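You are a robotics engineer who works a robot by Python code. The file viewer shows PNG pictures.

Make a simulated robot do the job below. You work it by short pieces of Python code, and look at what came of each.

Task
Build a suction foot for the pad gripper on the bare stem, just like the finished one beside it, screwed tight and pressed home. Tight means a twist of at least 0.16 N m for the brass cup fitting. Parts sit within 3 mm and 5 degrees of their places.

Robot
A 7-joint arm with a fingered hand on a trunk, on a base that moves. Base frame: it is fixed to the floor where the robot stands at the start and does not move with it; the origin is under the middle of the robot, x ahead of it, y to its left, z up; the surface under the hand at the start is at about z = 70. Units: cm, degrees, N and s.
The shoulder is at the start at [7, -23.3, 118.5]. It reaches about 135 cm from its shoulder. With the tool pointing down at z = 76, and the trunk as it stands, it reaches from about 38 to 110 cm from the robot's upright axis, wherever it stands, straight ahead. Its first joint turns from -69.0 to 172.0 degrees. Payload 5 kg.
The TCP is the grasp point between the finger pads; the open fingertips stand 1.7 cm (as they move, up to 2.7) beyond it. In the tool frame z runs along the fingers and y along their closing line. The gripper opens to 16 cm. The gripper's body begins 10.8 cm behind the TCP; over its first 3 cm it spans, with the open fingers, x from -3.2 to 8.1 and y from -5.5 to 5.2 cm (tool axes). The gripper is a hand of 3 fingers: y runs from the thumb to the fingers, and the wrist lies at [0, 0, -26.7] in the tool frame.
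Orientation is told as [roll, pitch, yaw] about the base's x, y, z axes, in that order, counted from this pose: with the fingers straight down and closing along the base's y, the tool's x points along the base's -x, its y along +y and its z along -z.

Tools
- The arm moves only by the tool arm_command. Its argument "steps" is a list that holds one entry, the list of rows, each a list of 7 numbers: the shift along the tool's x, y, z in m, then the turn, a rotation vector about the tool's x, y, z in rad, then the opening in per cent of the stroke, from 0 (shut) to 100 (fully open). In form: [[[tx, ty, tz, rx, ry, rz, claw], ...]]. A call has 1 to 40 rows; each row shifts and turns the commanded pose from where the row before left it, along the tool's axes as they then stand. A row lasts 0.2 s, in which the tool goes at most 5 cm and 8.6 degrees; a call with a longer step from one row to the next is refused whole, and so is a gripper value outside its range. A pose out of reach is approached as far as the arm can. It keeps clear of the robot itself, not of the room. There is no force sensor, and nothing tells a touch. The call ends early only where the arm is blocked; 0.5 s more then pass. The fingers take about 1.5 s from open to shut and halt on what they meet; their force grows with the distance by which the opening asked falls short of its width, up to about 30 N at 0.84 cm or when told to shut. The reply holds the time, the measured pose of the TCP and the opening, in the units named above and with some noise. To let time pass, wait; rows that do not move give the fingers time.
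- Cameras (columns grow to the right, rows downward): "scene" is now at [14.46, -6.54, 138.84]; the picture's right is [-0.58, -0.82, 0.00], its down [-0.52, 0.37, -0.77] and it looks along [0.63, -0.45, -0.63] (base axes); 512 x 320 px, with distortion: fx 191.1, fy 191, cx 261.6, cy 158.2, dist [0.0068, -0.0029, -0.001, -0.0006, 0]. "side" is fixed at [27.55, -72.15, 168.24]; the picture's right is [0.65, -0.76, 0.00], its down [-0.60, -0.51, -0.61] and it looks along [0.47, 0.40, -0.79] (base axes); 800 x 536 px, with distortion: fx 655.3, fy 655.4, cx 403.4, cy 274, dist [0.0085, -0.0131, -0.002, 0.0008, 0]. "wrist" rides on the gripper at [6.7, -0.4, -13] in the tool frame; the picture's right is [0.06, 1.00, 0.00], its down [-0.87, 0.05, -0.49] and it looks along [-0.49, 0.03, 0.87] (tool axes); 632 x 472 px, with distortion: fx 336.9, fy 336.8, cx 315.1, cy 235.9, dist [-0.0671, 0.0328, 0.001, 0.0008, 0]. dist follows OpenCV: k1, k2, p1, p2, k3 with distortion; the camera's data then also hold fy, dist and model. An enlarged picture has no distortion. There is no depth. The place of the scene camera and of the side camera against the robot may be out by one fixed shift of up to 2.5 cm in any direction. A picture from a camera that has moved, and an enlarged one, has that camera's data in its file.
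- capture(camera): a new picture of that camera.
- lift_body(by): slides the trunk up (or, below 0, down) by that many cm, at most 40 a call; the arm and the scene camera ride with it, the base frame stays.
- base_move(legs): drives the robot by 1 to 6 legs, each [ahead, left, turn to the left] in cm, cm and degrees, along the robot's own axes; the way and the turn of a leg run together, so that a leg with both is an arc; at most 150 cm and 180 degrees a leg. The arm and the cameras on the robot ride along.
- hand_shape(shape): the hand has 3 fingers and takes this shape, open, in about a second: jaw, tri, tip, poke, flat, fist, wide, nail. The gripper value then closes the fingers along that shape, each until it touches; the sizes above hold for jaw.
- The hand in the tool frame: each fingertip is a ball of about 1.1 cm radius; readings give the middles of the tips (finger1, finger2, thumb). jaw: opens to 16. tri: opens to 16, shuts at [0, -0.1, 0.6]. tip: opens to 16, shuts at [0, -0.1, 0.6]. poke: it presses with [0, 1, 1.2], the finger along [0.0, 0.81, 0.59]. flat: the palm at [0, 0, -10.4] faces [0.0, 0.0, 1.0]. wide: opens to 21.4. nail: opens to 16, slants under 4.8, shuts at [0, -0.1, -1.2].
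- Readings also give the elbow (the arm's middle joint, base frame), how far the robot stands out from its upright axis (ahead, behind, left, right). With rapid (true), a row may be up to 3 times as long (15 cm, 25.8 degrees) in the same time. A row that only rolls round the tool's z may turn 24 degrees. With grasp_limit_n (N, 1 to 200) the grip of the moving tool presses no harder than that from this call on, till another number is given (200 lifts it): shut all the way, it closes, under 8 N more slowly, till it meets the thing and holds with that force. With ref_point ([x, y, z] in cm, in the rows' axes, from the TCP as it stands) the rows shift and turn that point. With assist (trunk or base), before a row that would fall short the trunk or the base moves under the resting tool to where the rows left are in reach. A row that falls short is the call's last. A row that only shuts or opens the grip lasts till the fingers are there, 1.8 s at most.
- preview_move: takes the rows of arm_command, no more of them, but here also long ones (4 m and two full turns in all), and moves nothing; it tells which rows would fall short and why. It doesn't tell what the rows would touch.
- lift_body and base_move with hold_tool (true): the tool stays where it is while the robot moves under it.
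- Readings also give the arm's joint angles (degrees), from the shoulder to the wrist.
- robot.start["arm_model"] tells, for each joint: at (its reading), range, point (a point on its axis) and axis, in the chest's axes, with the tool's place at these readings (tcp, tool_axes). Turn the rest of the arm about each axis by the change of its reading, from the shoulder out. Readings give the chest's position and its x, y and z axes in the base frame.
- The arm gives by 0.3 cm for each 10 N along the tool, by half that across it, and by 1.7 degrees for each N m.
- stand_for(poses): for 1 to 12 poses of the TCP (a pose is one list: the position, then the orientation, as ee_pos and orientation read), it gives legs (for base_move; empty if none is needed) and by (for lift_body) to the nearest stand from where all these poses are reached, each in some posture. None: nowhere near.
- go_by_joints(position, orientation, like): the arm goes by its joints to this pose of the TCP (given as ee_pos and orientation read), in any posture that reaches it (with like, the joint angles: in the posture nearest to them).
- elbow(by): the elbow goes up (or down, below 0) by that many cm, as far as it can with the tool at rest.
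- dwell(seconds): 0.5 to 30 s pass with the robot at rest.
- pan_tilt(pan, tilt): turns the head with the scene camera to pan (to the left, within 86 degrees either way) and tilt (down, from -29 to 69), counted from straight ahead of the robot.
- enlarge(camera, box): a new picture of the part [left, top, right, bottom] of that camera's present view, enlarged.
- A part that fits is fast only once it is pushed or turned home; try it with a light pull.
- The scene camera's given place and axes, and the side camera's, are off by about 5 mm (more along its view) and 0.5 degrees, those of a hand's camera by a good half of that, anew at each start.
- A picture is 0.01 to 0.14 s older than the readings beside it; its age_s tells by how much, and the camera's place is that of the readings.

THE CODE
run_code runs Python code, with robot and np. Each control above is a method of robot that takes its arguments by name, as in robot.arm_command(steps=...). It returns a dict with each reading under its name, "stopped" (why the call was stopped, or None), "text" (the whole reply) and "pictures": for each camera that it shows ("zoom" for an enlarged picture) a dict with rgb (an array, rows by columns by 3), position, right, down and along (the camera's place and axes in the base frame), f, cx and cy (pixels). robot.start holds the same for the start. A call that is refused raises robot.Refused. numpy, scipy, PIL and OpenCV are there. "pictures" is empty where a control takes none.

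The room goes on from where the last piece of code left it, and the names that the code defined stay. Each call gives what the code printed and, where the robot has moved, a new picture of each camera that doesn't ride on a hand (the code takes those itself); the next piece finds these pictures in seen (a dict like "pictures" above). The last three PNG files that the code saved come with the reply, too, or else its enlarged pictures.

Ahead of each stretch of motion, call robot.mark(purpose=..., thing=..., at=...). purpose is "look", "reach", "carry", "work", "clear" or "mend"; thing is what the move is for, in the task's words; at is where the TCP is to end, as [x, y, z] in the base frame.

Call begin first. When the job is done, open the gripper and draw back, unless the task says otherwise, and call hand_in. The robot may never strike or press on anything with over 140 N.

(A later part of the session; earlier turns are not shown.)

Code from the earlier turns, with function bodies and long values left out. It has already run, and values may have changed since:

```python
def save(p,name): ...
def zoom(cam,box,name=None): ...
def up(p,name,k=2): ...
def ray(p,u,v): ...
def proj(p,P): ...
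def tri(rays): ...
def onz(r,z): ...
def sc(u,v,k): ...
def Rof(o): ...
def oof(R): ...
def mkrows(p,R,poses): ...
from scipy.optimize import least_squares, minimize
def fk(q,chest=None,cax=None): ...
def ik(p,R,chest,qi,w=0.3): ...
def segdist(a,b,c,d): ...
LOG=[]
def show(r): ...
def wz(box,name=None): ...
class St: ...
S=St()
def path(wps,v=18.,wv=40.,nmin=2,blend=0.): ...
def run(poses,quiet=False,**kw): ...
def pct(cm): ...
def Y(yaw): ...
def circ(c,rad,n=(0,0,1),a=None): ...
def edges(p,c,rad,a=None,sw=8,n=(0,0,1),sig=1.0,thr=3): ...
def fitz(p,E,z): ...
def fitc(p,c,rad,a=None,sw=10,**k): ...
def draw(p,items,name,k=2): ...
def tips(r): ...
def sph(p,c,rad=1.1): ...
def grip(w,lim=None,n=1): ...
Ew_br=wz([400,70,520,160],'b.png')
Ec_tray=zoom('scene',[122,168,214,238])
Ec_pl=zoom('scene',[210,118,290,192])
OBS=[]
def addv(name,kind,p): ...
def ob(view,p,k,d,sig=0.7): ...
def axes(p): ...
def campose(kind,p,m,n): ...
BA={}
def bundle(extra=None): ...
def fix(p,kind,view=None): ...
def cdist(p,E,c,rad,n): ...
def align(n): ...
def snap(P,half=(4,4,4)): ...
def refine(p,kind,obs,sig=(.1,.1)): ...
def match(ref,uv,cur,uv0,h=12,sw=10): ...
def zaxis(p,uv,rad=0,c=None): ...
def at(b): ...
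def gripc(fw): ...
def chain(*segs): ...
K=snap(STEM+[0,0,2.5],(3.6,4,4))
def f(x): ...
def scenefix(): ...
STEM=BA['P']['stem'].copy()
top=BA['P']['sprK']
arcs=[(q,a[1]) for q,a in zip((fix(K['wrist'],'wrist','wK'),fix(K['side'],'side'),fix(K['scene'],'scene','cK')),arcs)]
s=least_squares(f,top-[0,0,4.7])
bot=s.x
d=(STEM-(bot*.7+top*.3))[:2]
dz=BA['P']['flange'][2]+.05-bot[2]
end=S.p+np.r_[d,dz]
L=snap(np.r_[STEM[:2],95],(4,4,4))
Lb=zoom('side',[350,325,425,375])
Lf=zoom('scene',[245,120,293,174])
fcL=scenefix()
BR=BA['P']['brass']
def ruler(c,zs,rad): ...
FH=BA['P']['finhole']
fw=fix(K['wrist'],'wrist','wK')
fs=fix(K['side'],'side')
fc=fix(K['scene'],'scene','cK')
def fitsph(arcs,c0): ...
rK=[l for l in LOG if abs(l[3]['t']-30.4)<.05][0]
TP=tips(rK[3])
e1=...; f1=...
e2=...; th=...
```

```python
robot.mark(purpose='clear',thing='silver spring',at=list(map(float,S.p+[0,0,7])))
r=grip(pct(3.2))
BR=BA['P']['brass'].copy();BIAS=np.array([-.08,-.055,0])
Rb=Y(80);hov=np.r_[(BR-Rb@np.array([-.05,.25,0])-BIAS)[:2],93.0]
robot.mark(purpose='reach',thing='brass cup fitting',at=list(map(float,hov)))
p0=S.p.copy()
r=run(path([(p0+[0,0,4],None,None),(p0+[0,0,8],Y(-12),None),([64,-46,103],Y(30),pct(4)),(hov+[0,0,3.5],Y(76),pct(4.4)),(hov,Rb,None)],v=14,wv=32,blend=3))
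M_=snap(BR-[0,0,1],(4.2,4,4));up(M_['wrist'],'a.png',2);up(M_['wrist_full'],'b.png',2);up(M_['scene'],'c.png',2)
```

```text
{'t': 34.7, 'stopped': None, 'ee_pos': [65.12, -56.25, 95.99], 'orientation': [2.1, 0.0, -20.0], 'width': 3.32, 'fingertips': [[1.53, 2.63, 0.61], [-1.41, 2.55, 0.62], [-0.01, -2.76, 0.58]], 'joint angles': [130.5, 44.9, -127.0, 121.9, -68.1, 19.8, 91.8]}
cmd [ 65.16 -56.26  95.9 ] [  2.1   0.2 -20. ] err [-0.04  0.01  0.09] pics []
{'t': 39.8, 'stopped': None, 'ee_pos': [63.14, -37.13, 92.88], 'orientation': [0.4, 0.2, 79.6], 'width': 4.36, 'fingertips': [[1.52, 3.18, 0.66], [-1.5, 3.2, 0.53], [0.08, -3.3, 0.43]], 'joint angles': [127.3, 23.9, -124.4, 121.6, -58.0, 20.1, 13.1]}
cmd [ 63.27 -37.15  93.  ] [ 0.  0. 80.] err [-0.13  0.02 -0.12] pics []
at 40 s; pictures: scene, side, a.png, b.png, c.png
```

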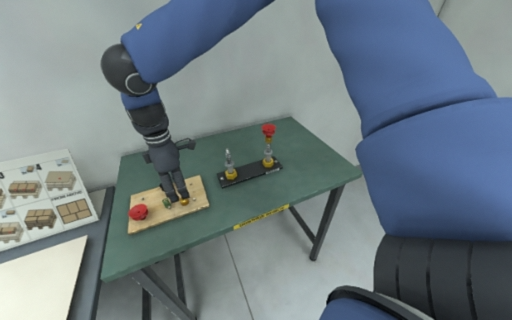

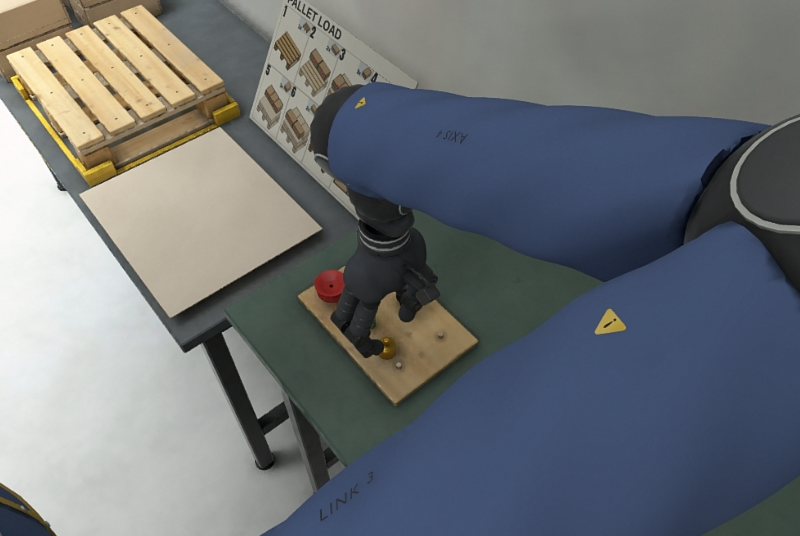

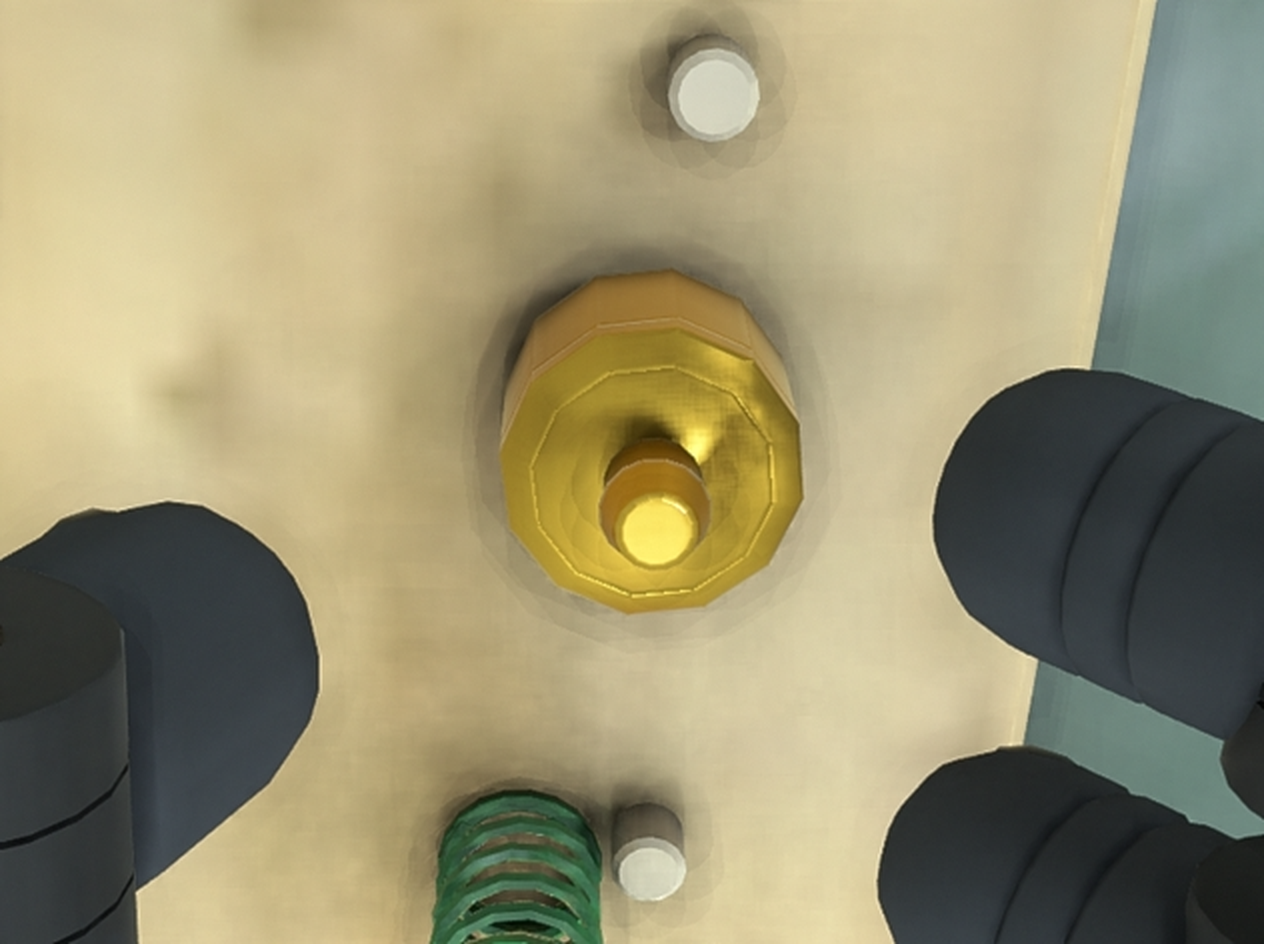

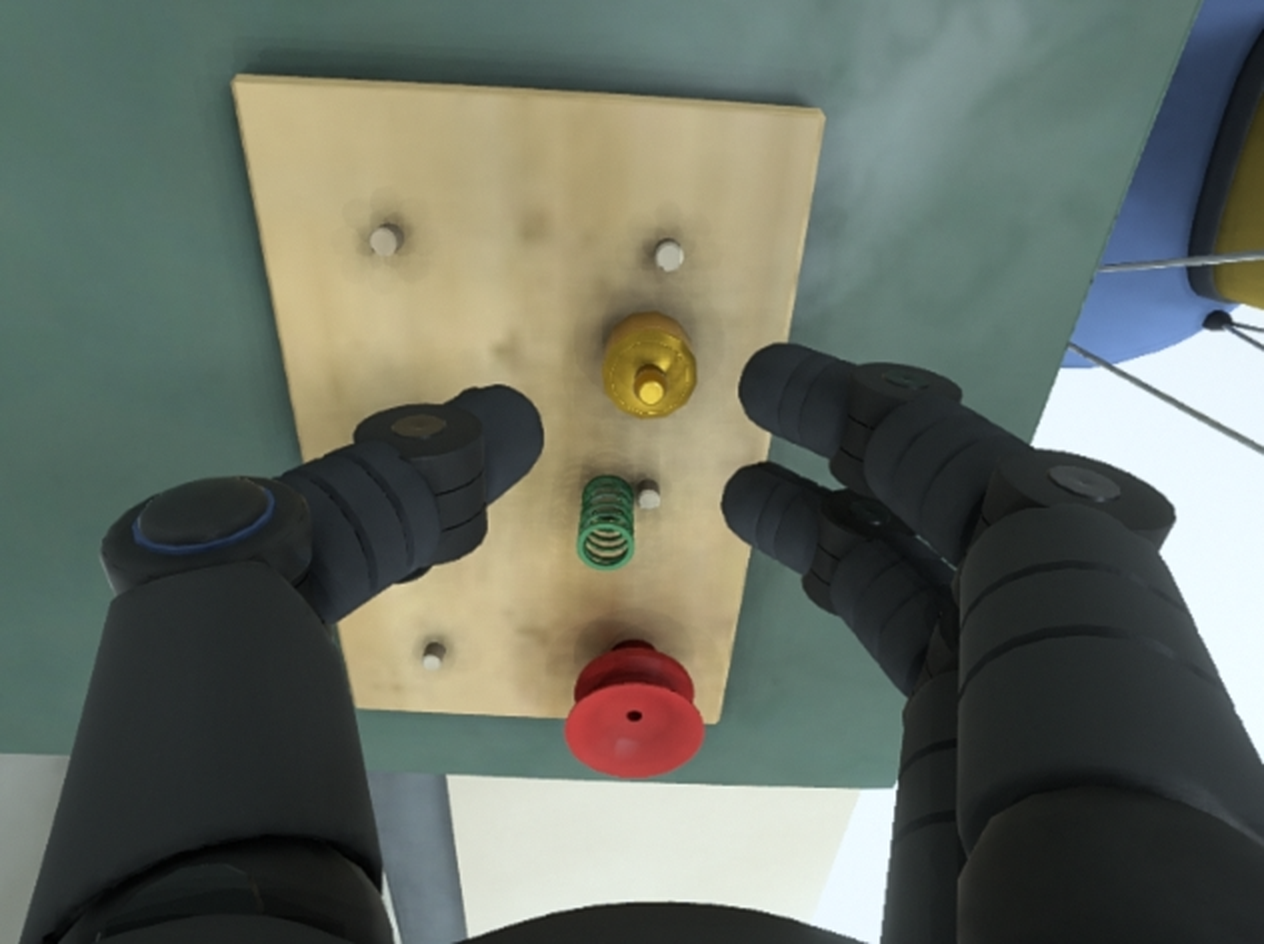

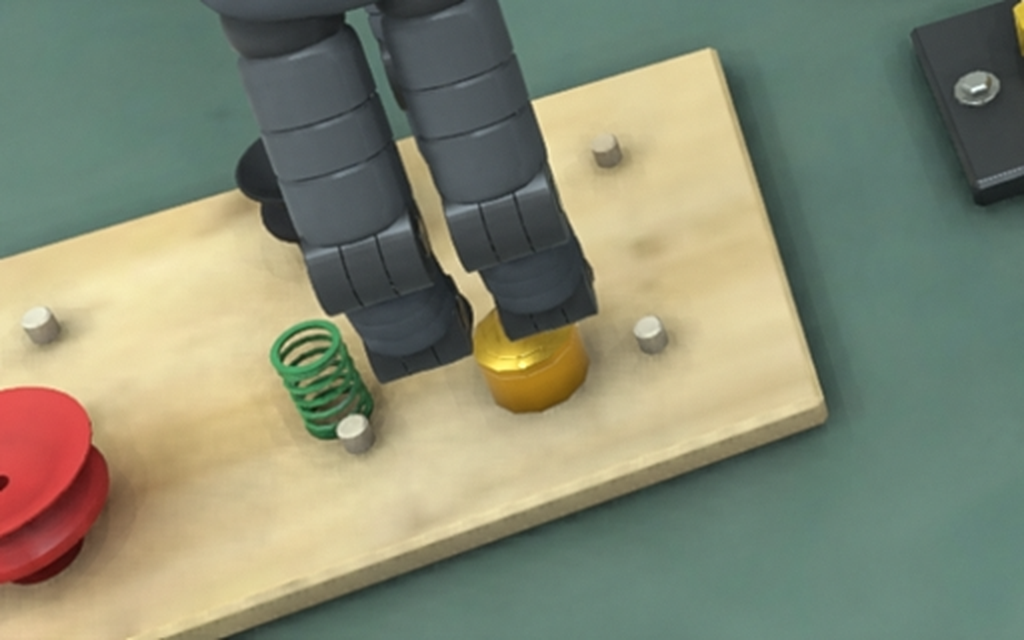

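```python
addv('wM','wrist',M_['wrist'])
ob('wM',M_['wrist'],2,dict(brass=(656,531),peg2=(715,95),peg1=(650,872)),1)
ob('wM',M_['wrist_full'],2,dict(redhole=(634,715.5),green=(605,548),peg3=(431,660)),.5)
bundle();print(BA['M'],BA['N']['wM'])
BR=BA['P']['brass'].copy();STEM=BA['P']['stem'].copy();print(BR,STEM,BA['P']['peg2'])
fw=fix(M_['wrist'],'wrist','wM');g=gripc(fw);print('g',g,'delta',BR-g,'g in cmd tool',S.R.T@(g-S.p))
# finger1 ball centre in the camera frame
fwK=fix(K['wrist'],'wrist','wK');fw_,fs_,fc_=fwK,fix(K['side'],'side'),fix(K['scene'],'scene','cK')
f1,e1=fitsph([(fw_,[(745,234),(700,245),(660,275),(630,320),(617,380),(630,445),(665,492)],2),(fs_,[(540,530),(565,562),(605,580),(650,583),(695,568),(725,535),(738,490)],2),(fc_,[(755,445),(773,465),(780,495),(773,522),(752,543)],3)],TP[0])
F1_cam=axes(fwK).T@(f1[:3]-fwK['position']);f1n=fw['position']+axes(fw)@F1_cam;print(f1,'finger1 now',f1n,S.R.T@(f1n-S.p))
for nm,vw,l in (('K',fwK,rK),):
    print(l[1].T@(gripc(vw)-l[0]))
```

```text
rms 0.54 [('wF', 'hexF', array([-3. , -0.5]))]
{'wrist': array([-0.211, -0.294, -0.123, -0.031, -0.121, -0.163]), 'scene': array([-0.075,  1.24 , -0.924,  0.245, -0.757,  0.157]), 'side': array([-0.772,  1.048, -0.113, -0.019,  0.076,  0.275])} [ 0.011 -0.007 -0.009  0.018 -0.023  0.049]
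[ 62.838 -37.155  88.911] [ 65.261 -56.049  98.598] [ 61.945 -40.213  86.57 ]
g [ 62.717 -37.155  92.306] delta [ 0.121 -0.    -3.395] g in cmd tool [0.096 0.541 0.694]
[ 64.079 -54.667 102.363   1.033] finger1 now [ 61.736 -38.469  91.753] [1.56  1.279 1.247]
[-0.003  0.324  0.511]
at 40 s; pictures: none, as the robot has not moved
```

```python
gp=np.r_[S.p[:2]+[-.03,0],88.3]
robot.mark(purpose='reach',thing='brass cup fitting',at=list(map(float,gp)))
r=run(path([(gp,None,pct(4.0))],v=6))
N0=wz([200,150,420,315]);Ns0=zoom('side',[340,310,430,370])
r=grip(0,12)
N1=wz([200,150,420,315]);up(N1,'a.png',2);Ns=zoom('side',[340,310,430,370]);up(Ns,'b.png',2);up(N0,'c.png',2)
```

```text
{'t': 41.4, 'stopped': None, 'ee_pos': [63.03, -37.12, 88.35], 'orientation': [0.2, -0.1, 80.0], 'width': 4.16, 'fingertips': [[1.52, 3.05, 0.58], [-1.47, 3.1, 0.67], [-0.01, -3.32, 0.45]], 'joint angles': [123.8, 23.2, -126.2, 121.7, -56.3, 15.6, 13.1]}
cmd [ 63.24 -37.15  88.3 ] [ 0.  0. 80.] err [-0.21  0.03  0.05] pics []
{'t': 43.3, 'stopped': None, 'ee_pos': [63.06, -37.14, 88.31], 'orientation': [0.1, -0.1, 80.0], 'width': 1.68, 'fingertips': [[1.48, 1.8, 0.65], [-1.49, 1.97, 0.61], [0.0, -2.02, 0.46]], 'joint angles': [123.8, 23.2, -126.2, 121.7, -56.3, 15.6, 13.1]}
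cmd [ 63.24 -37.15  88.3 ] [ 0.  0. 80.] err [-0.18  0.01  0.01] pics []
at 43 s; pictures: scene, side, a.png, b.png, c.png
```

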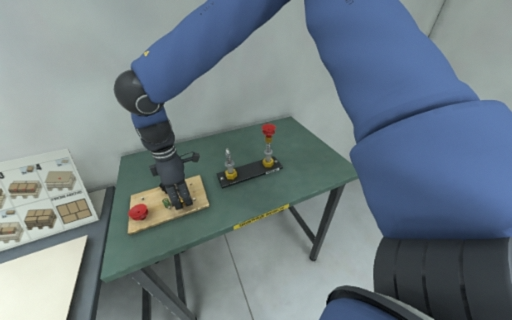

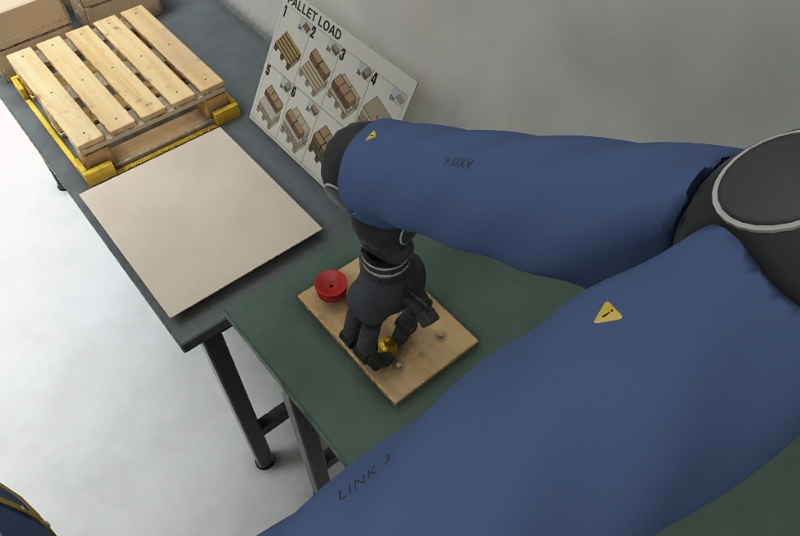

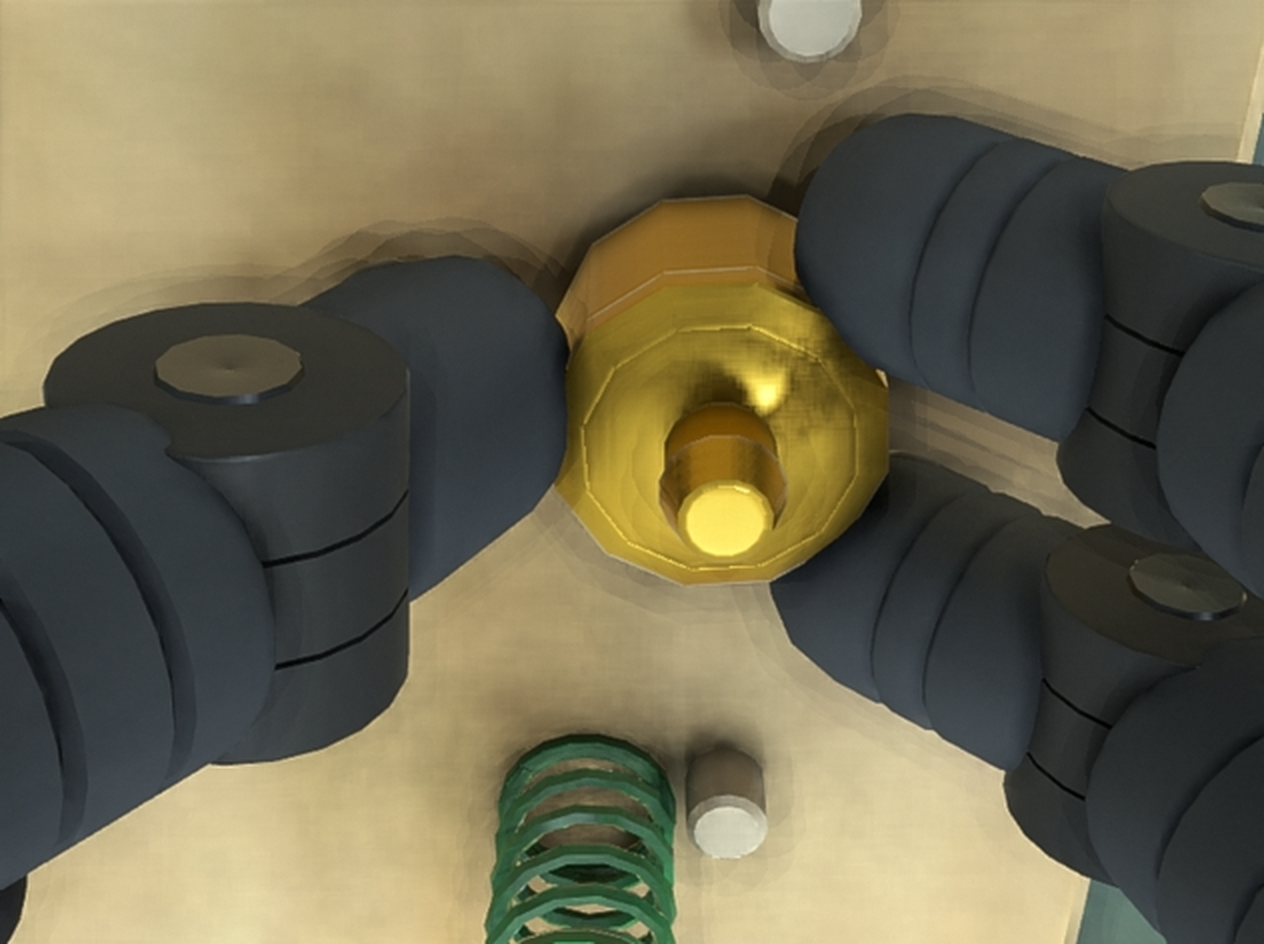

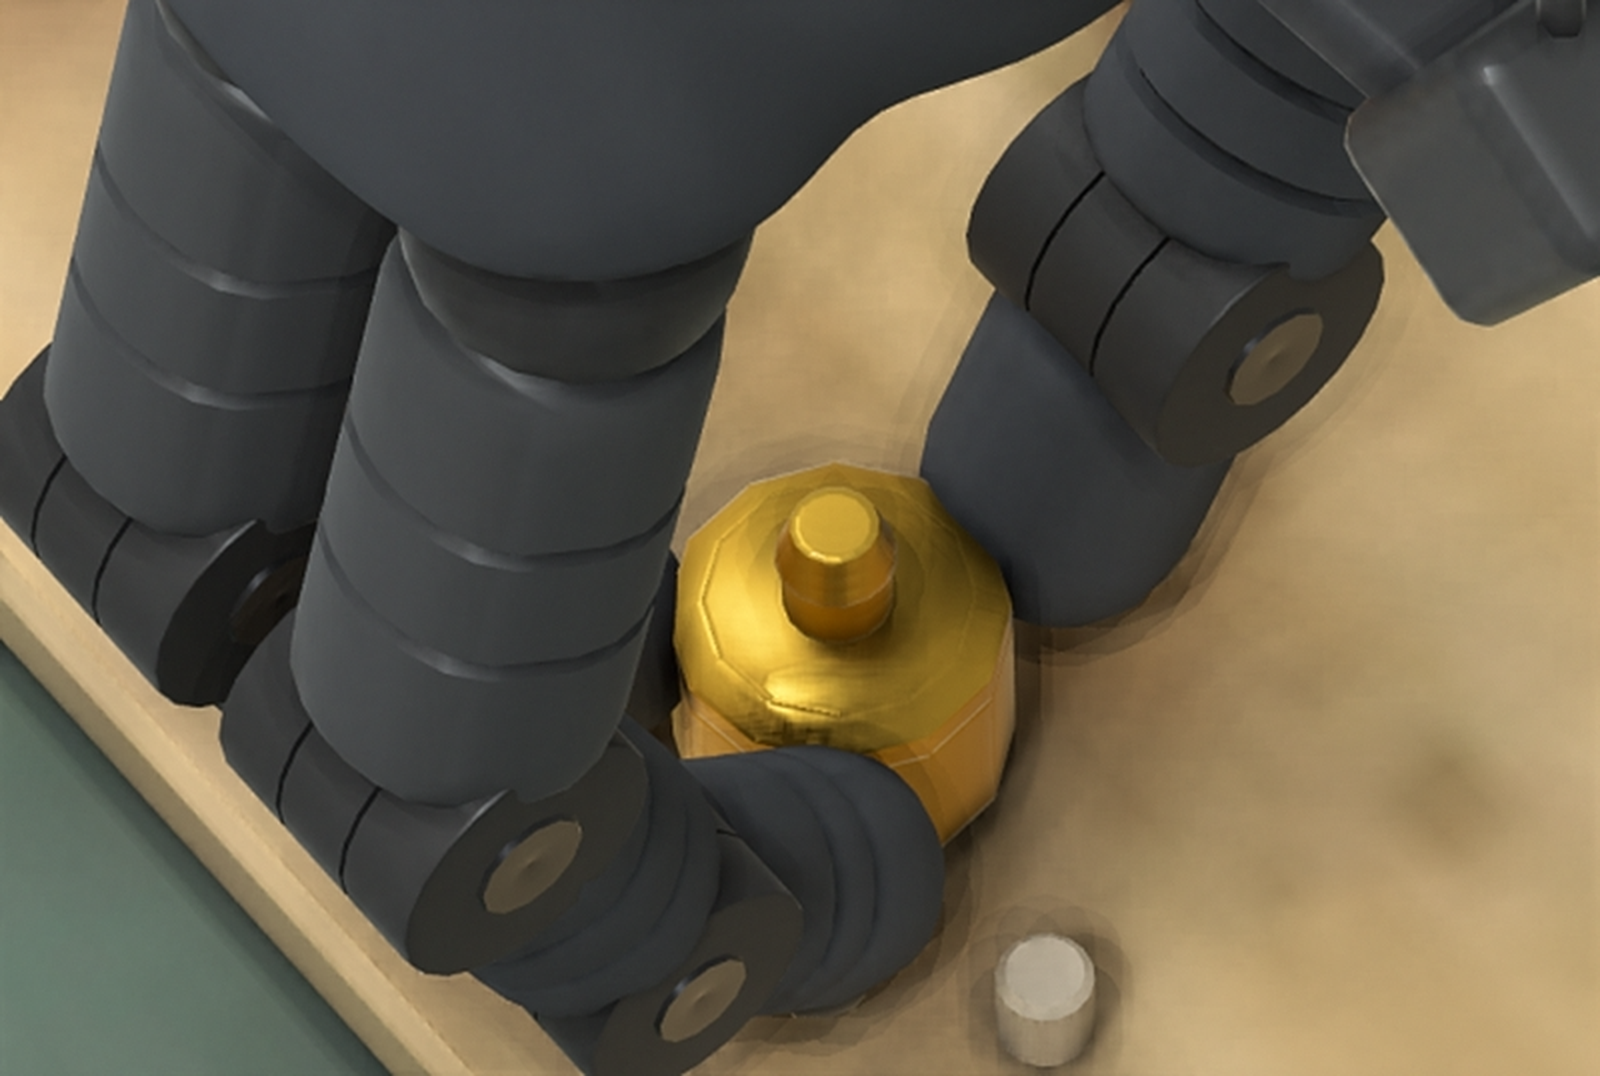

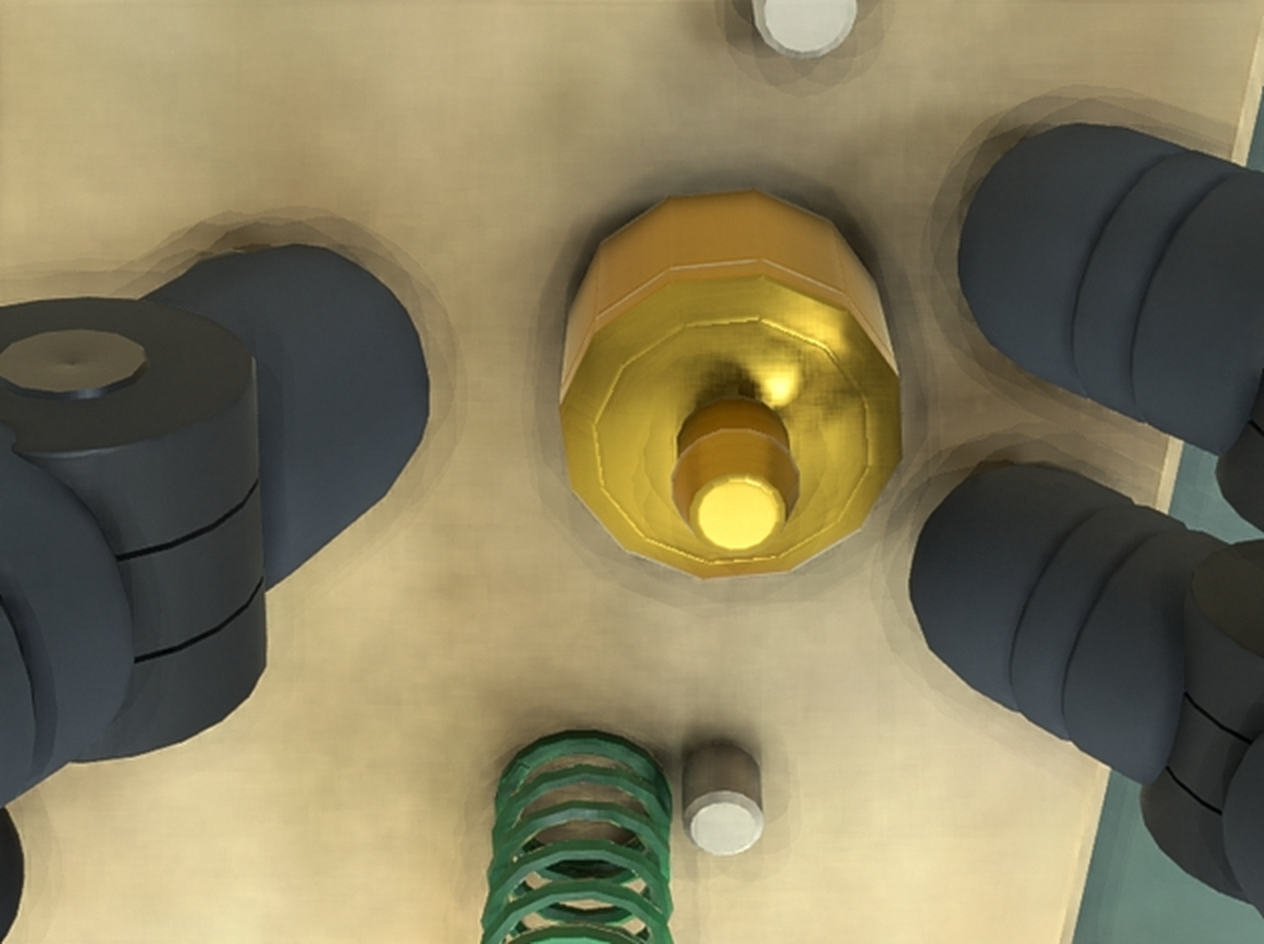

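```python
Rg=Y(200);FIT_t=np.array([.03,.2,2.52])
tgt=STEM+[0,0,.8]-Rg@FIT_t-BIAS;print(tgt)
robot.mark(purpose='carry',thing='brass cup fitting',at=list(map(float,tgt)))
p0=S.p.copy()
r=run(chain(([(p0+[0,0,1.6],None,None)],dict(v=5)),([(p0+[0,-.5,8],Y(100),None),([64.2,-46,104],Y(150),None),(tgt+[0,0,2.8],Y(192),None),(tgt,Rg,None)],dict(v=14,wv=40,blend=3.5))))
print(r['text'])
O=snap(STEM+[0,0,1.5],(3.6,3.5,4));O1=wz([200,150,420,315])
for cam,nm,k in(('wrist','a.png',2),('side','b.png',2),('scene','c.png',3)): up(O[cam],nm,k)
```

```text
[ 65.245 -55.816 101.918]
{'t': 48.4, 'stopped': None, 'ee_pos': [65.07, -55.73, 101.77], 'orientation': [-0.1, 0.0, -160.1], 'width': 1.77, 'fingertips': [[1.48, 1.8, 0.65], [-1.49, 1.97, 0.61], [0.01, -2.03, 0.5]], 'joint angles': [138.3, 40.7, -130.7, 120.4, -67.5, 26.9, -127.9]}
cmd [ 65.24 -55.82 101.92] [   0.    0. -160.] err [-0.17  0.09 -0.15] pics []
t: 48.4
ee_pos: [65.07, -55.73, 101.77]
orientation: [-0.1, 0.0, -160.1]
width: 1.77
shape: jaw
fingertips: [[1.48, 1.8, 0.65], [-1.49, 1.97, 0.61], [0.01, -2.03, 0.5]]
joint angles: [138.3, 40.7, -130.7, 120.4, -67.5, 26.9, -127.9]
elbow: [38.22, -87.88, 149.91]
joints allow a turn about the tool's z of: [300.0, -40.0]
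trunk travel left (down, up): [-57.5, 36.5]
robot x, y, heading: [-0.03, -29.59, -0.2]
stands out: [73.8, 28.0, 28.0, 68.2]
chest position: [0.44, -30.46, 118.52]
chest axes: [[1.0, -0.0024, -0.0039], [0.0024, 1.0, 0.0042], [0.0039, -0.0042, 1.0]]
head pan, tilt: [-35.4, 39.0]
at 48 s; pictures: scene, side, a.png, b.png, c.png
```

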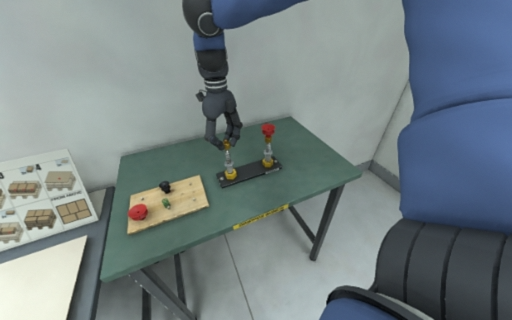

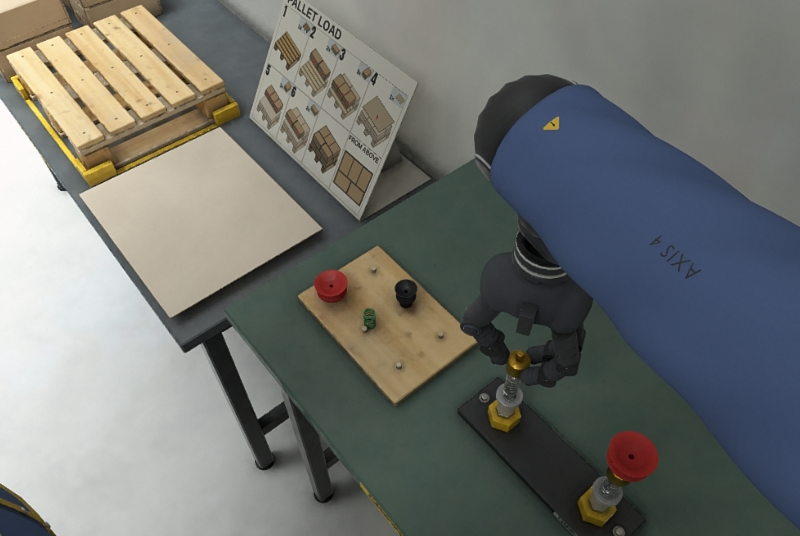

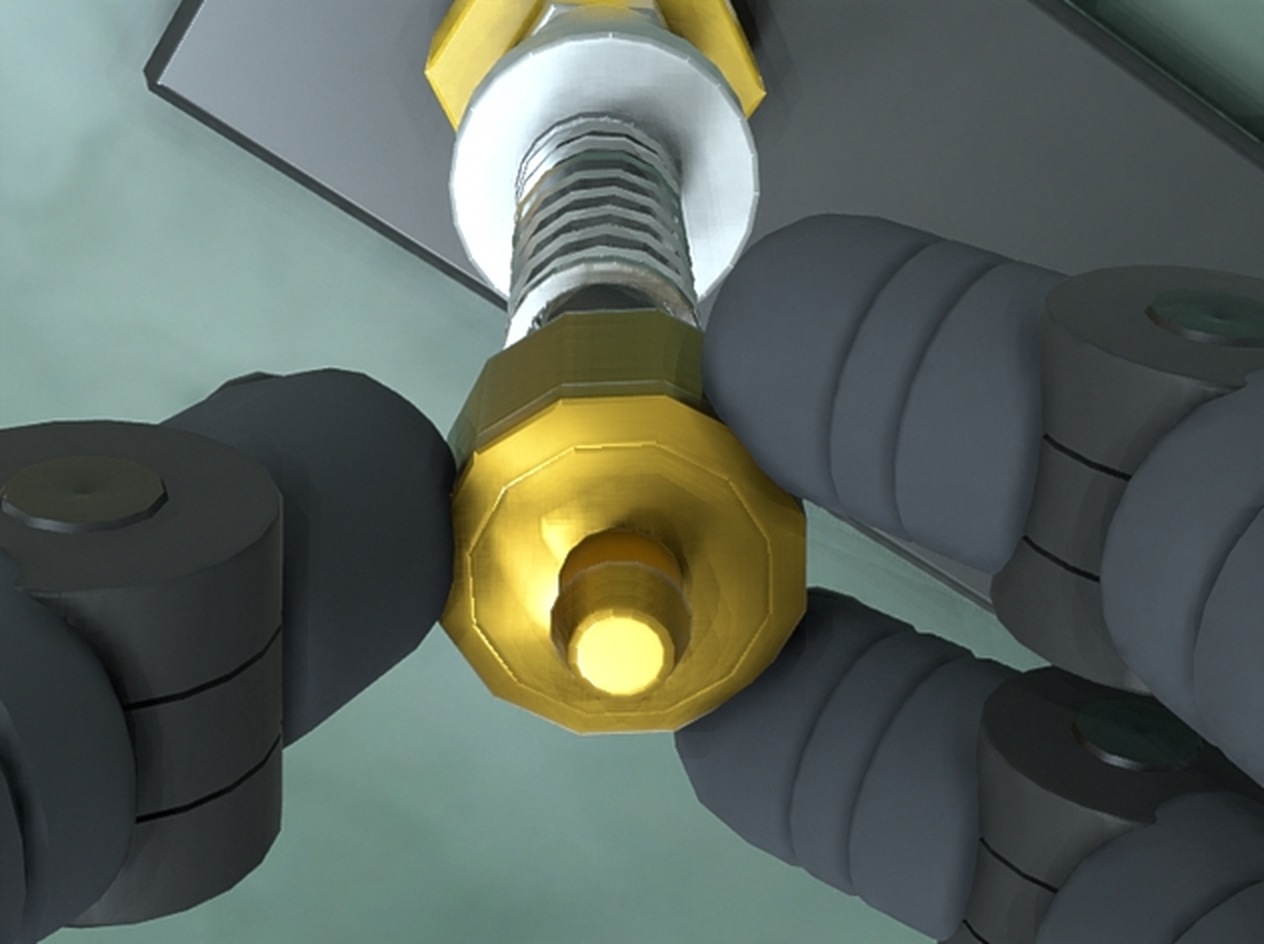

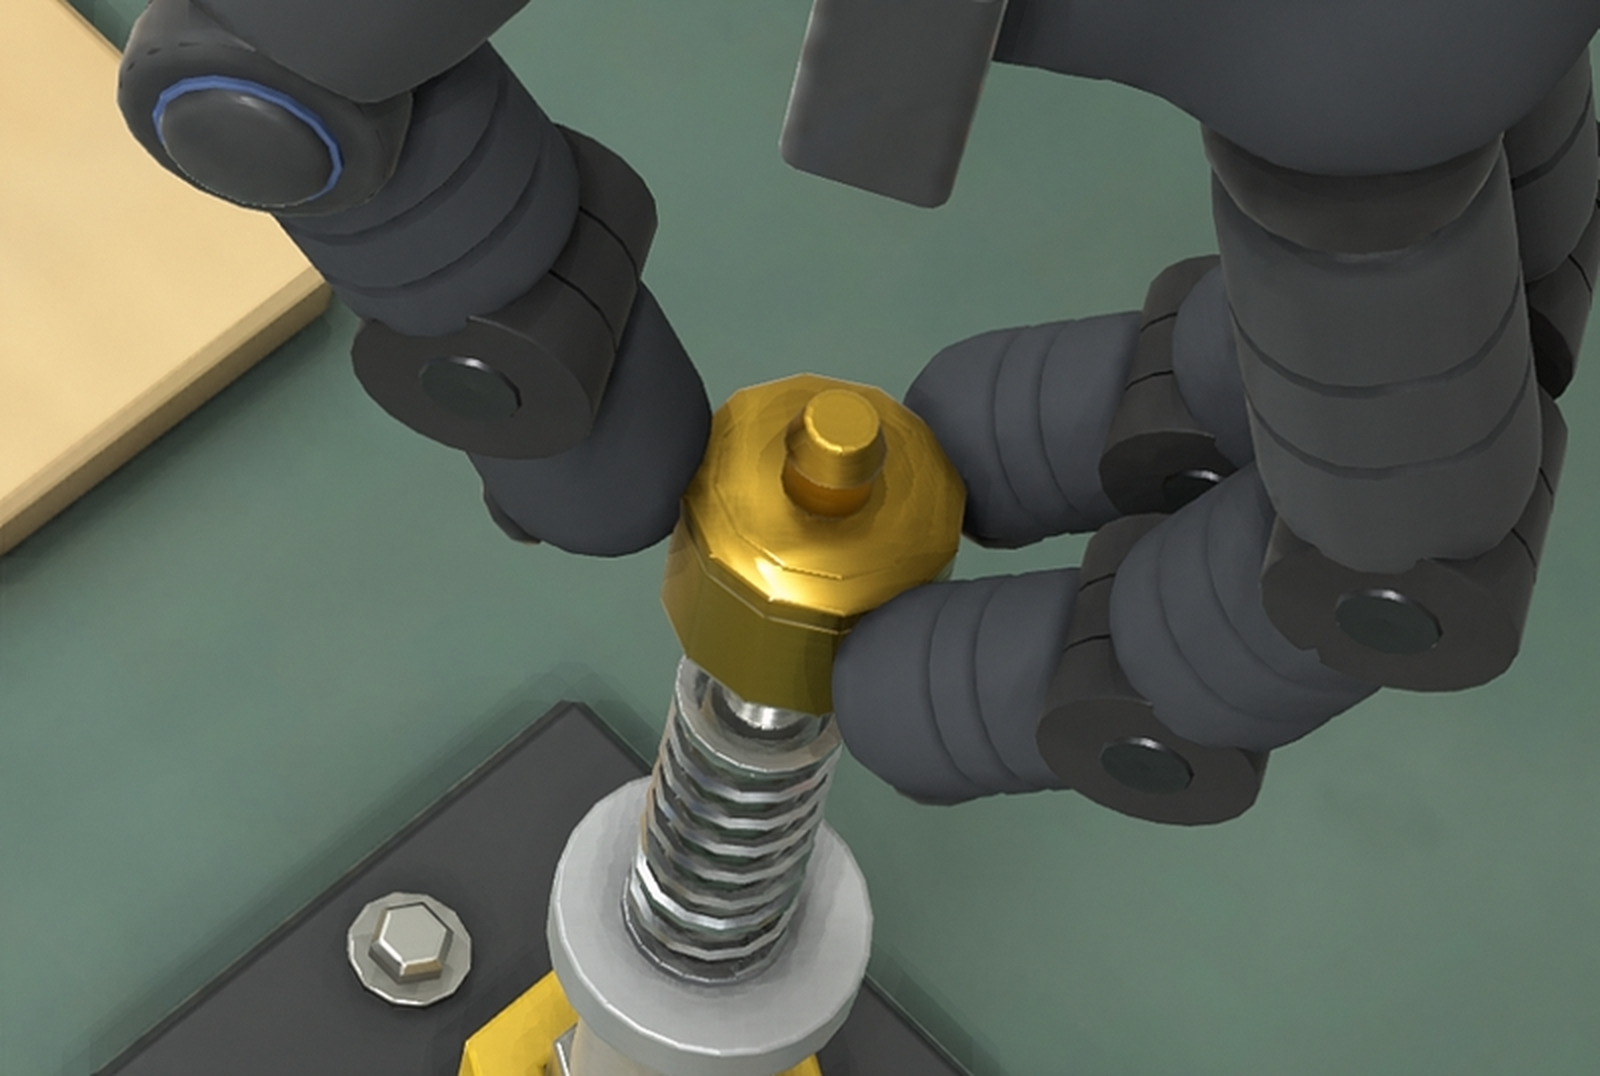

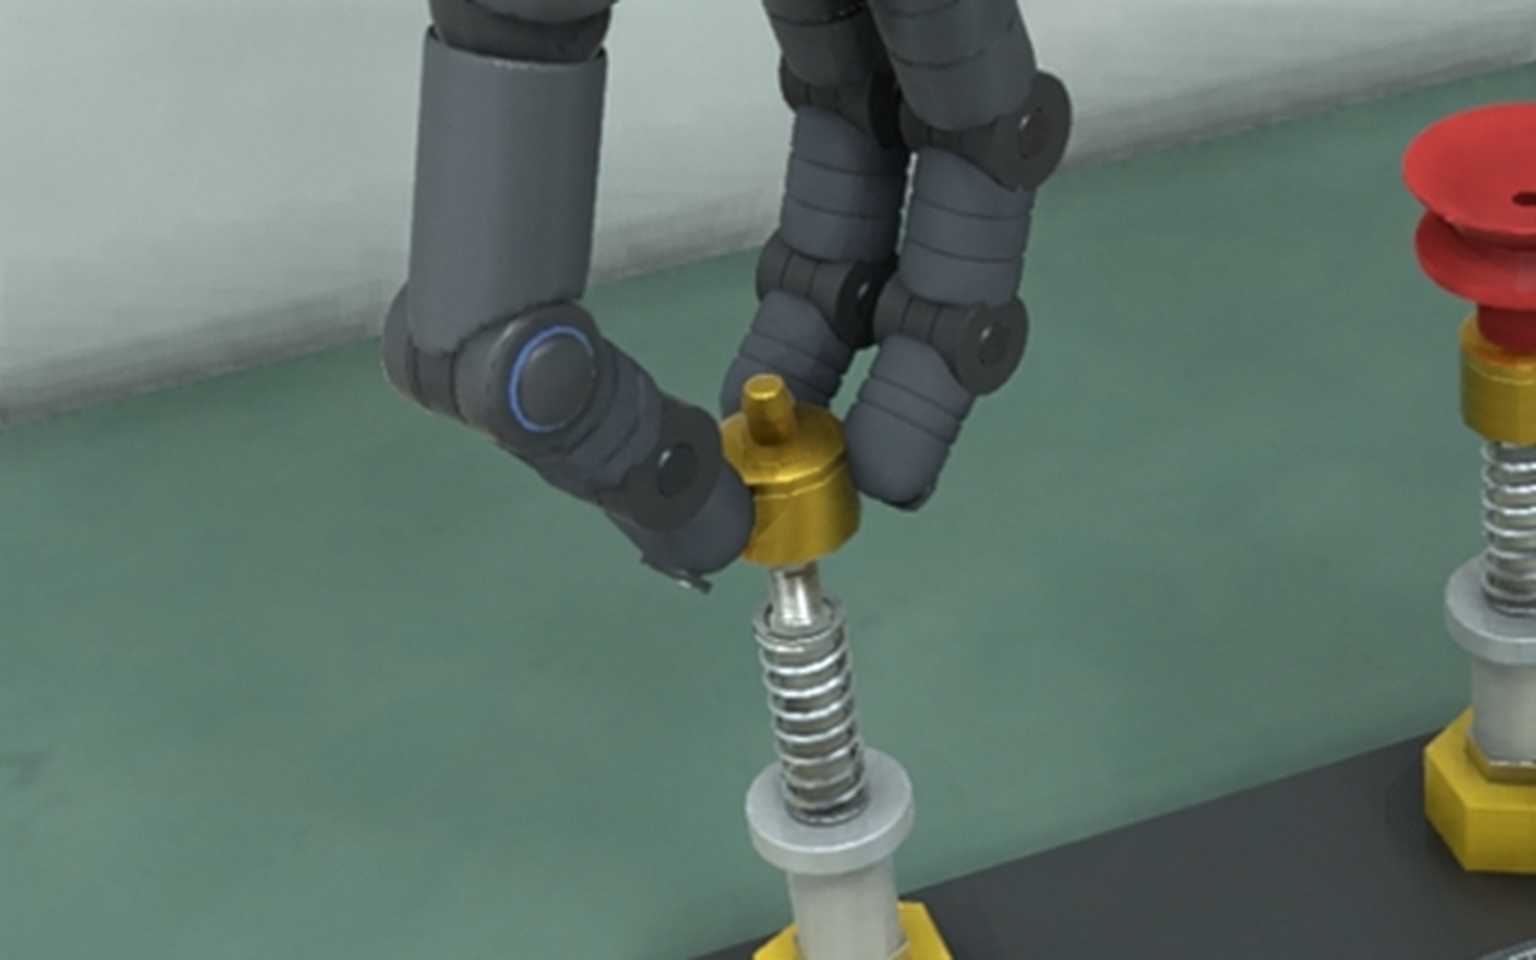

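```python
fc=scenefix()(O['scene'])
addv('wO','wrist',O['wrist']);addv('cO','scene',O['scene'])
ob('cO',O['scene'],1,{k:proj(fc,BA['P'][k])[0] for k in('bolt1','bolt2','finhole','peg2')},.3)
ob('cO',O['scene'],3,dict(nipO=(763,385),flange=(829,801)),.6)
ob('side',O['side'],2,dict(nipO=(841,418)),1)
fwO=fix(O['wrist'],'wrist')
cf,rf_,e,E=fitc(fwO,onz(ray(fwO,*sc(605,190,2)),92.25),1.69,a=np.arange(-115,71,5),sw=6);print(cf,rf_,e)
ob('wO',O['wrist'],2,dict(nipO=(620,655),hexD=(425,71),hexC=(766,94)),1.2) if False else None
print({k:proj(fwO,BA['P']['hex'+k])[0]*2 for k in 'ABCDEF'},proj(fwO,BA['P']['bolt1'])*2)
Ow2=wz([250,70,410,190],'a.png');draw(fwO,[(E,(255,0,0))],'b.png')
```

```text
7 matches
scene pose noise [ 0.    0.    0.    0.01 -0.    0.  ] res 0.7
[ 65.033 -55.996  92.25 ] 1.683302693229285 0.009889615800239504
{'A': array([516.653, 206.35 ]), 'B': array([681.697, 218.616]), 'C': array([780.912,  79.759]), 'D': array([438.463,  58.269]), 'E': array([532.641, -92.806]), 'F': array([708.537, -79.482])} [[ 372.815 -121.601]]
at 48 s; pictures: a.png, b.png
```

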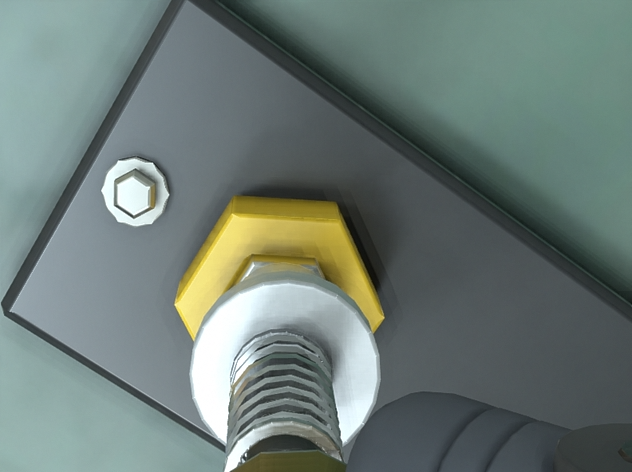

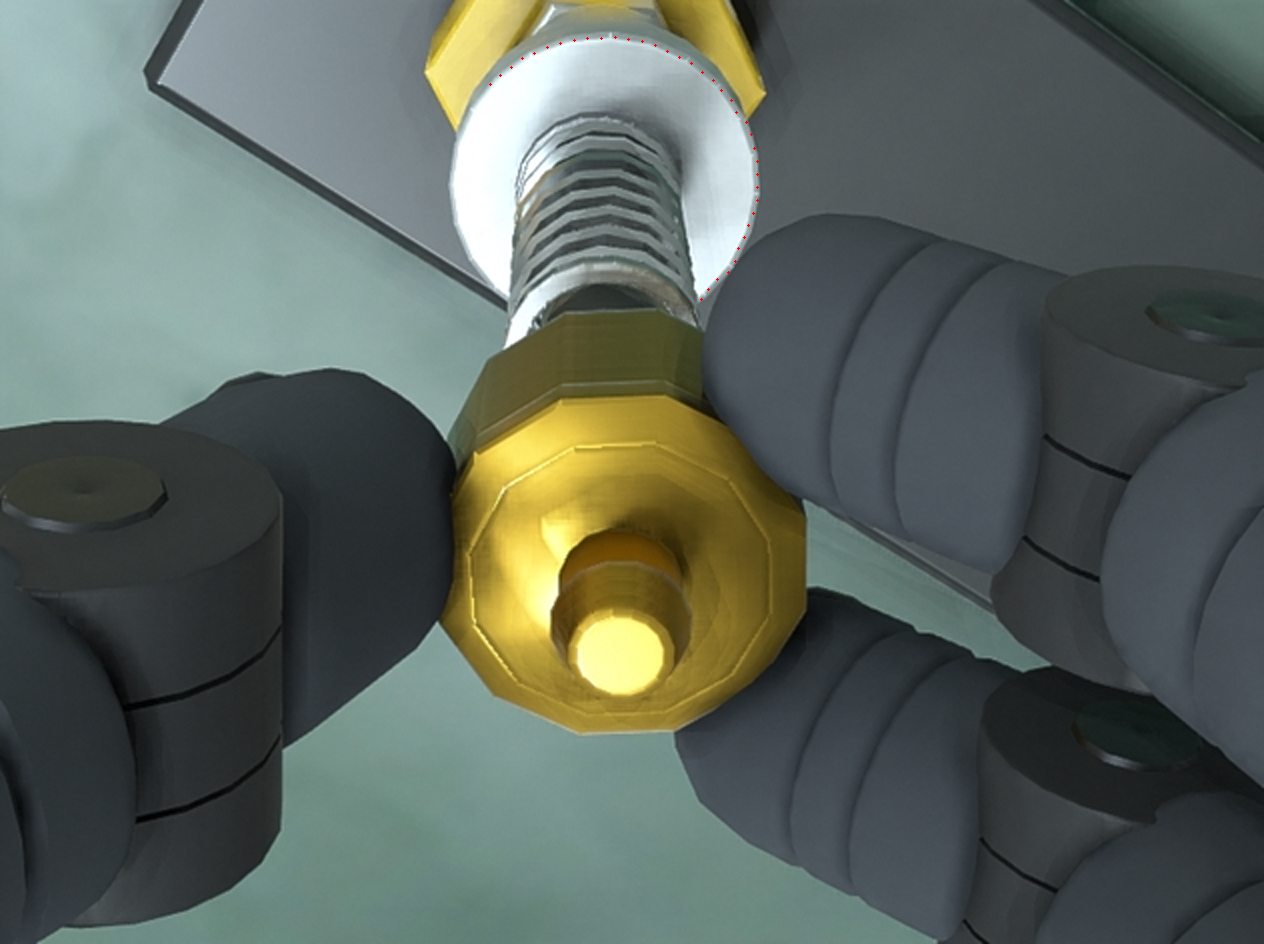

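```python
ob('wO',O['wrist'],2,dict(nipO=(620,655),hexD=(425,71),hexC=(766,94)),1.2)
ob('wO',Ow2,1,dict(bolt1=(133,195),hexE=(233,212),hexF=(342,220)),1.2)
ob('wO',O['wrist'],1,dict(flange=proj(fwO,cf)[0]),1.2)
bundle();print(BA['M'],BA['N']['wO'])
STEM=BA['P']['stem'].copy();top=BA['P']['nipO'];print(STEM,top,BA['P']['flange'])
fw=fix(O['wrist'],'wrist','wO');fs=fix(O['side'],'side');fc=fix(O['scene'],'scene','cO')
B_=[(fw,[(565,310),(660,309),(492,358),(447,438)]),(fs,[(662,596),(683,656),(748,702),(823,716)])]
T_=[(fw,[(560,398),(668,396),(805,513),(806,612),(766,690),(681,731),(581,733),(494,695),(441,622)]),(fs,[(808,374),(883,390),(732,391),(966,492)])]
def f(x):
    b=x[:3];n=top-b;L=np.linalg.norm(n)
    return np.concatenate([cdist(p,[sc(*e,2) for e in E],b,x[3],n) for p,E in B_]+[cdist(p,[sc(*e,2) for e in E],b+n/L*x[4],x[3],n) for p,E in T_]+[cdist(fc,[sc(*e,3) for e in [(765,565),(800,565),(835,552),(857,528)]],b,x[3]-.02,n)])
s=least_squares(f,[*(top-[0,0,3.1]),1.4,1.8]);bot=s.x[:3];print(s.x,abs(s.fun).max(),'bot-stem',bot-STEM,'top-stem',top-STEM)
H_=np.array([BA['P']['hex'+k] for k in 'ABCDEF']);print('hex centre',H_.mean(0))
print('fit in cmd tool',S.R.T@(bot-S.p),'in read tool',Rof(r['orientation']).T@(bot-np.array(r['ee_pos'])))
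print('cam-based', axes(fw).T@(bot-fw['position']))
for l in LOG[-8:]: print(l[0],oof(l[1]).round(0),(np.array(l[3]['ee_pos'])-l[0]).round(2))
```

```text
rms 0.55 [('cE', 'hexB', array([-1. ,  2.7])), ('wF', 'hexF', array([-3.3, -0.4]))]
{'wrist': array([-0.173, -0.344, -0.15 , -0.014, -0.104, -0.152]), 'scene': array([-0.148,  1.273, -0.955,  0.273, -0.767,  0.167]), 'side': array([-0.807,  1.09 , -0.151, -0.019,  0.067,  0.292])} [ 0.054 -0.017 -0.035 -0.021 -0.028  0.012]
[ 65.186 -56.007  98.611] [ 65.206 -55.999 102.504] [ 65.222 -56.012  92.285]
[ 65.113 -56.11   99.313   1.403   1.881] 0.06290104012567165 bot-stem [-0.073 -0.103  0.702] top-stem [0.02  0.008 3.893]
hex centre [ 65.185 -56.011  87.755]
fit in cmd tool [-0.224  0.231  2.605] in read tool [-0.088  0.376  2.456]
cam-based [ 0.479 -1.285 16.929]
[ 69.789 -42.059  89.5  ] [0. 0. 0.] [ 0.03  0.02 -0.01]
[ 65.083 -56.192 103.392] [  2.   0. -20.] [-0.12 -0.11  0.04]
[ 65.157 -56.257  95.895] [  2.   0. -20.] [-0.08  0.05  0.14]
[ 65.157 -56.257  95.895] [  2.   0. -20.] [-0.04  0.01  0.09]
[ 63.266 -37.154  93.   ] [ 0.  0. 80.] [-0.13  0.02 -0.12]
[ 63.236 -37.154  88.3  ] [ 0.  0. 80.] [-0.21  0.03  0.05]
[ 63.236 -37.154  88.3  ] [ 0.  0. 80.] [-0.18  0.01  0.01]
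[ 65.245 -55.816 101.918] [   0.    0. -160.] [-0.17  0.09 -0.15]
at 48 s; pictures: none, as the robot has not moved
```

```python
def gon(b,n,ph,rad,h):
    n=np.array(n,float)/np.linalg.norm(n);return circ(np.array(b)+n*h,rad,n,a=ph+np.arange(12)*30.)
def near(p,V,E,k=2):
    uv=proj(p,V);return np.concatenate([uv[np.linalg.norm(uv-sc(*e,k),axis=1).argmin()]-sc(*e,k) for e in E])
def fitres(x,views,g):
    b=x[:3];n=np.r_[x[3:5],1];n/=np.linalg.norm(n);out=[]
    for p,d in views:
        for key,(rad,h) in dict(B=(g[0],0),G=(g[0],g[1]),T=(g[0],g[2]),U=(g[3],g[4])).items():
            if key in d: out.append(near(p,gon(b,n,x[5],rad,h),d[key]))
        if 'N' in d: out.append((proj(p,b+n*g[5])[0]-sc(*d['N'],2))*2)
    return np.concatenate(out)
def fitfit(views,b0,g,free=False):
    best=None
    for ph in range(0,30,5):
        s=least_squares(lambda x:fitres(x[:6],views,x[6:] if free else g),np.r_[b0,0,0,ph,g if free else []],loss='soft_l1')
        if best is None or s.cost<best.cost: best=s
    return best
# geometry from the fitting standing on the tray
tv=[(fix(Lb,'side'),dict(B=[(612,662),(693,729),(797,746),(903,713),(975,636)],G=[(606,545),(690,607),(794,626),(896,594),(967,527)],T=[(768,248),(871,266),(667,279),(571,433)],U=[(617,415),(640,484),(705,536),(789,548)],N=(776,320))),
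    (fix(M_['wrist'],'wrist','wM'),dict(B=[(597,276),(673,269),(741,298),(536,321)],G=[(598,324),(678,319),(749,349),(533,371)],T=[(500,452),(508,529),(555,588),(630,614),(707,604),(771,562),(803,495),(799,420)],N=(656,531))),
    (fix(Ew_br,'wrist','wE'),dict(B=[(447,212),(370,248),(316,316),(300,400),(320,470)],T=[(672,363),(652,286),(598,239),(432,546)],N=(568,418)))]
s=fitfit(tv,np.r_[BA['P']['brass'][:2],85.78],[1.4,1.6,1.83,1.08,2.03,3.13],True);print(s.x,np.abs(s.fun).max());GEO=s.x[6:]
ov=[(fw,dict(B=[(565,310),(660,309),(492,358)],G=[(563,383),(667,381)],T=[(560,398),(668,396),(805,513),(806,612),(766,690),(681,731),(581,733),(494,695),(441,622)],N=(620,655))),
    (fs,dict(B=[(662,596),(683,656),(748,702),(823,716)],G=[(700,566),(765,615),(843,628)],T=[(808,374),(883,390),(732,391),(966,492)],N=(841,418)))]
for vv in (ov,ov[:1]):
    s=fitfit(vv,bot,GEO);print(s.x[:3]-STEM,np.degrees(s.x[3:5]),s.x[5],np.abs(s.fun).max())
s=fitfit(ov,bot,GEO);x=s.x;n=np.r_[x[3:5],1]
for p,nm,k in((fw,'a.png',2),(fs,'b.png',2)):
    draw(p,[(gon(x[:3],n,x[5],GEO[0],h),(255,0,0)) for h in(0,GEO[1],GEO[2])]+[(circ(x[:3]+n*GEO[5],.3,n),(255,0,0))],nm,k)
```

```text
[ 62.766 -37.125  85.813  -0.001  -0.004  14.559   1.401   1.545   1.806   1.108   2.063   3.145] 2.777486437888115
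[-0.073 -0.113  0.751] [1.679 2.159] 11.416592486121559 4.13251790116982
[-0.017 -0.099  0.846] [1.433 2.296] 11.760309782853655 2.953817457245009
at 48 s; pictures: a.png, b.png
```

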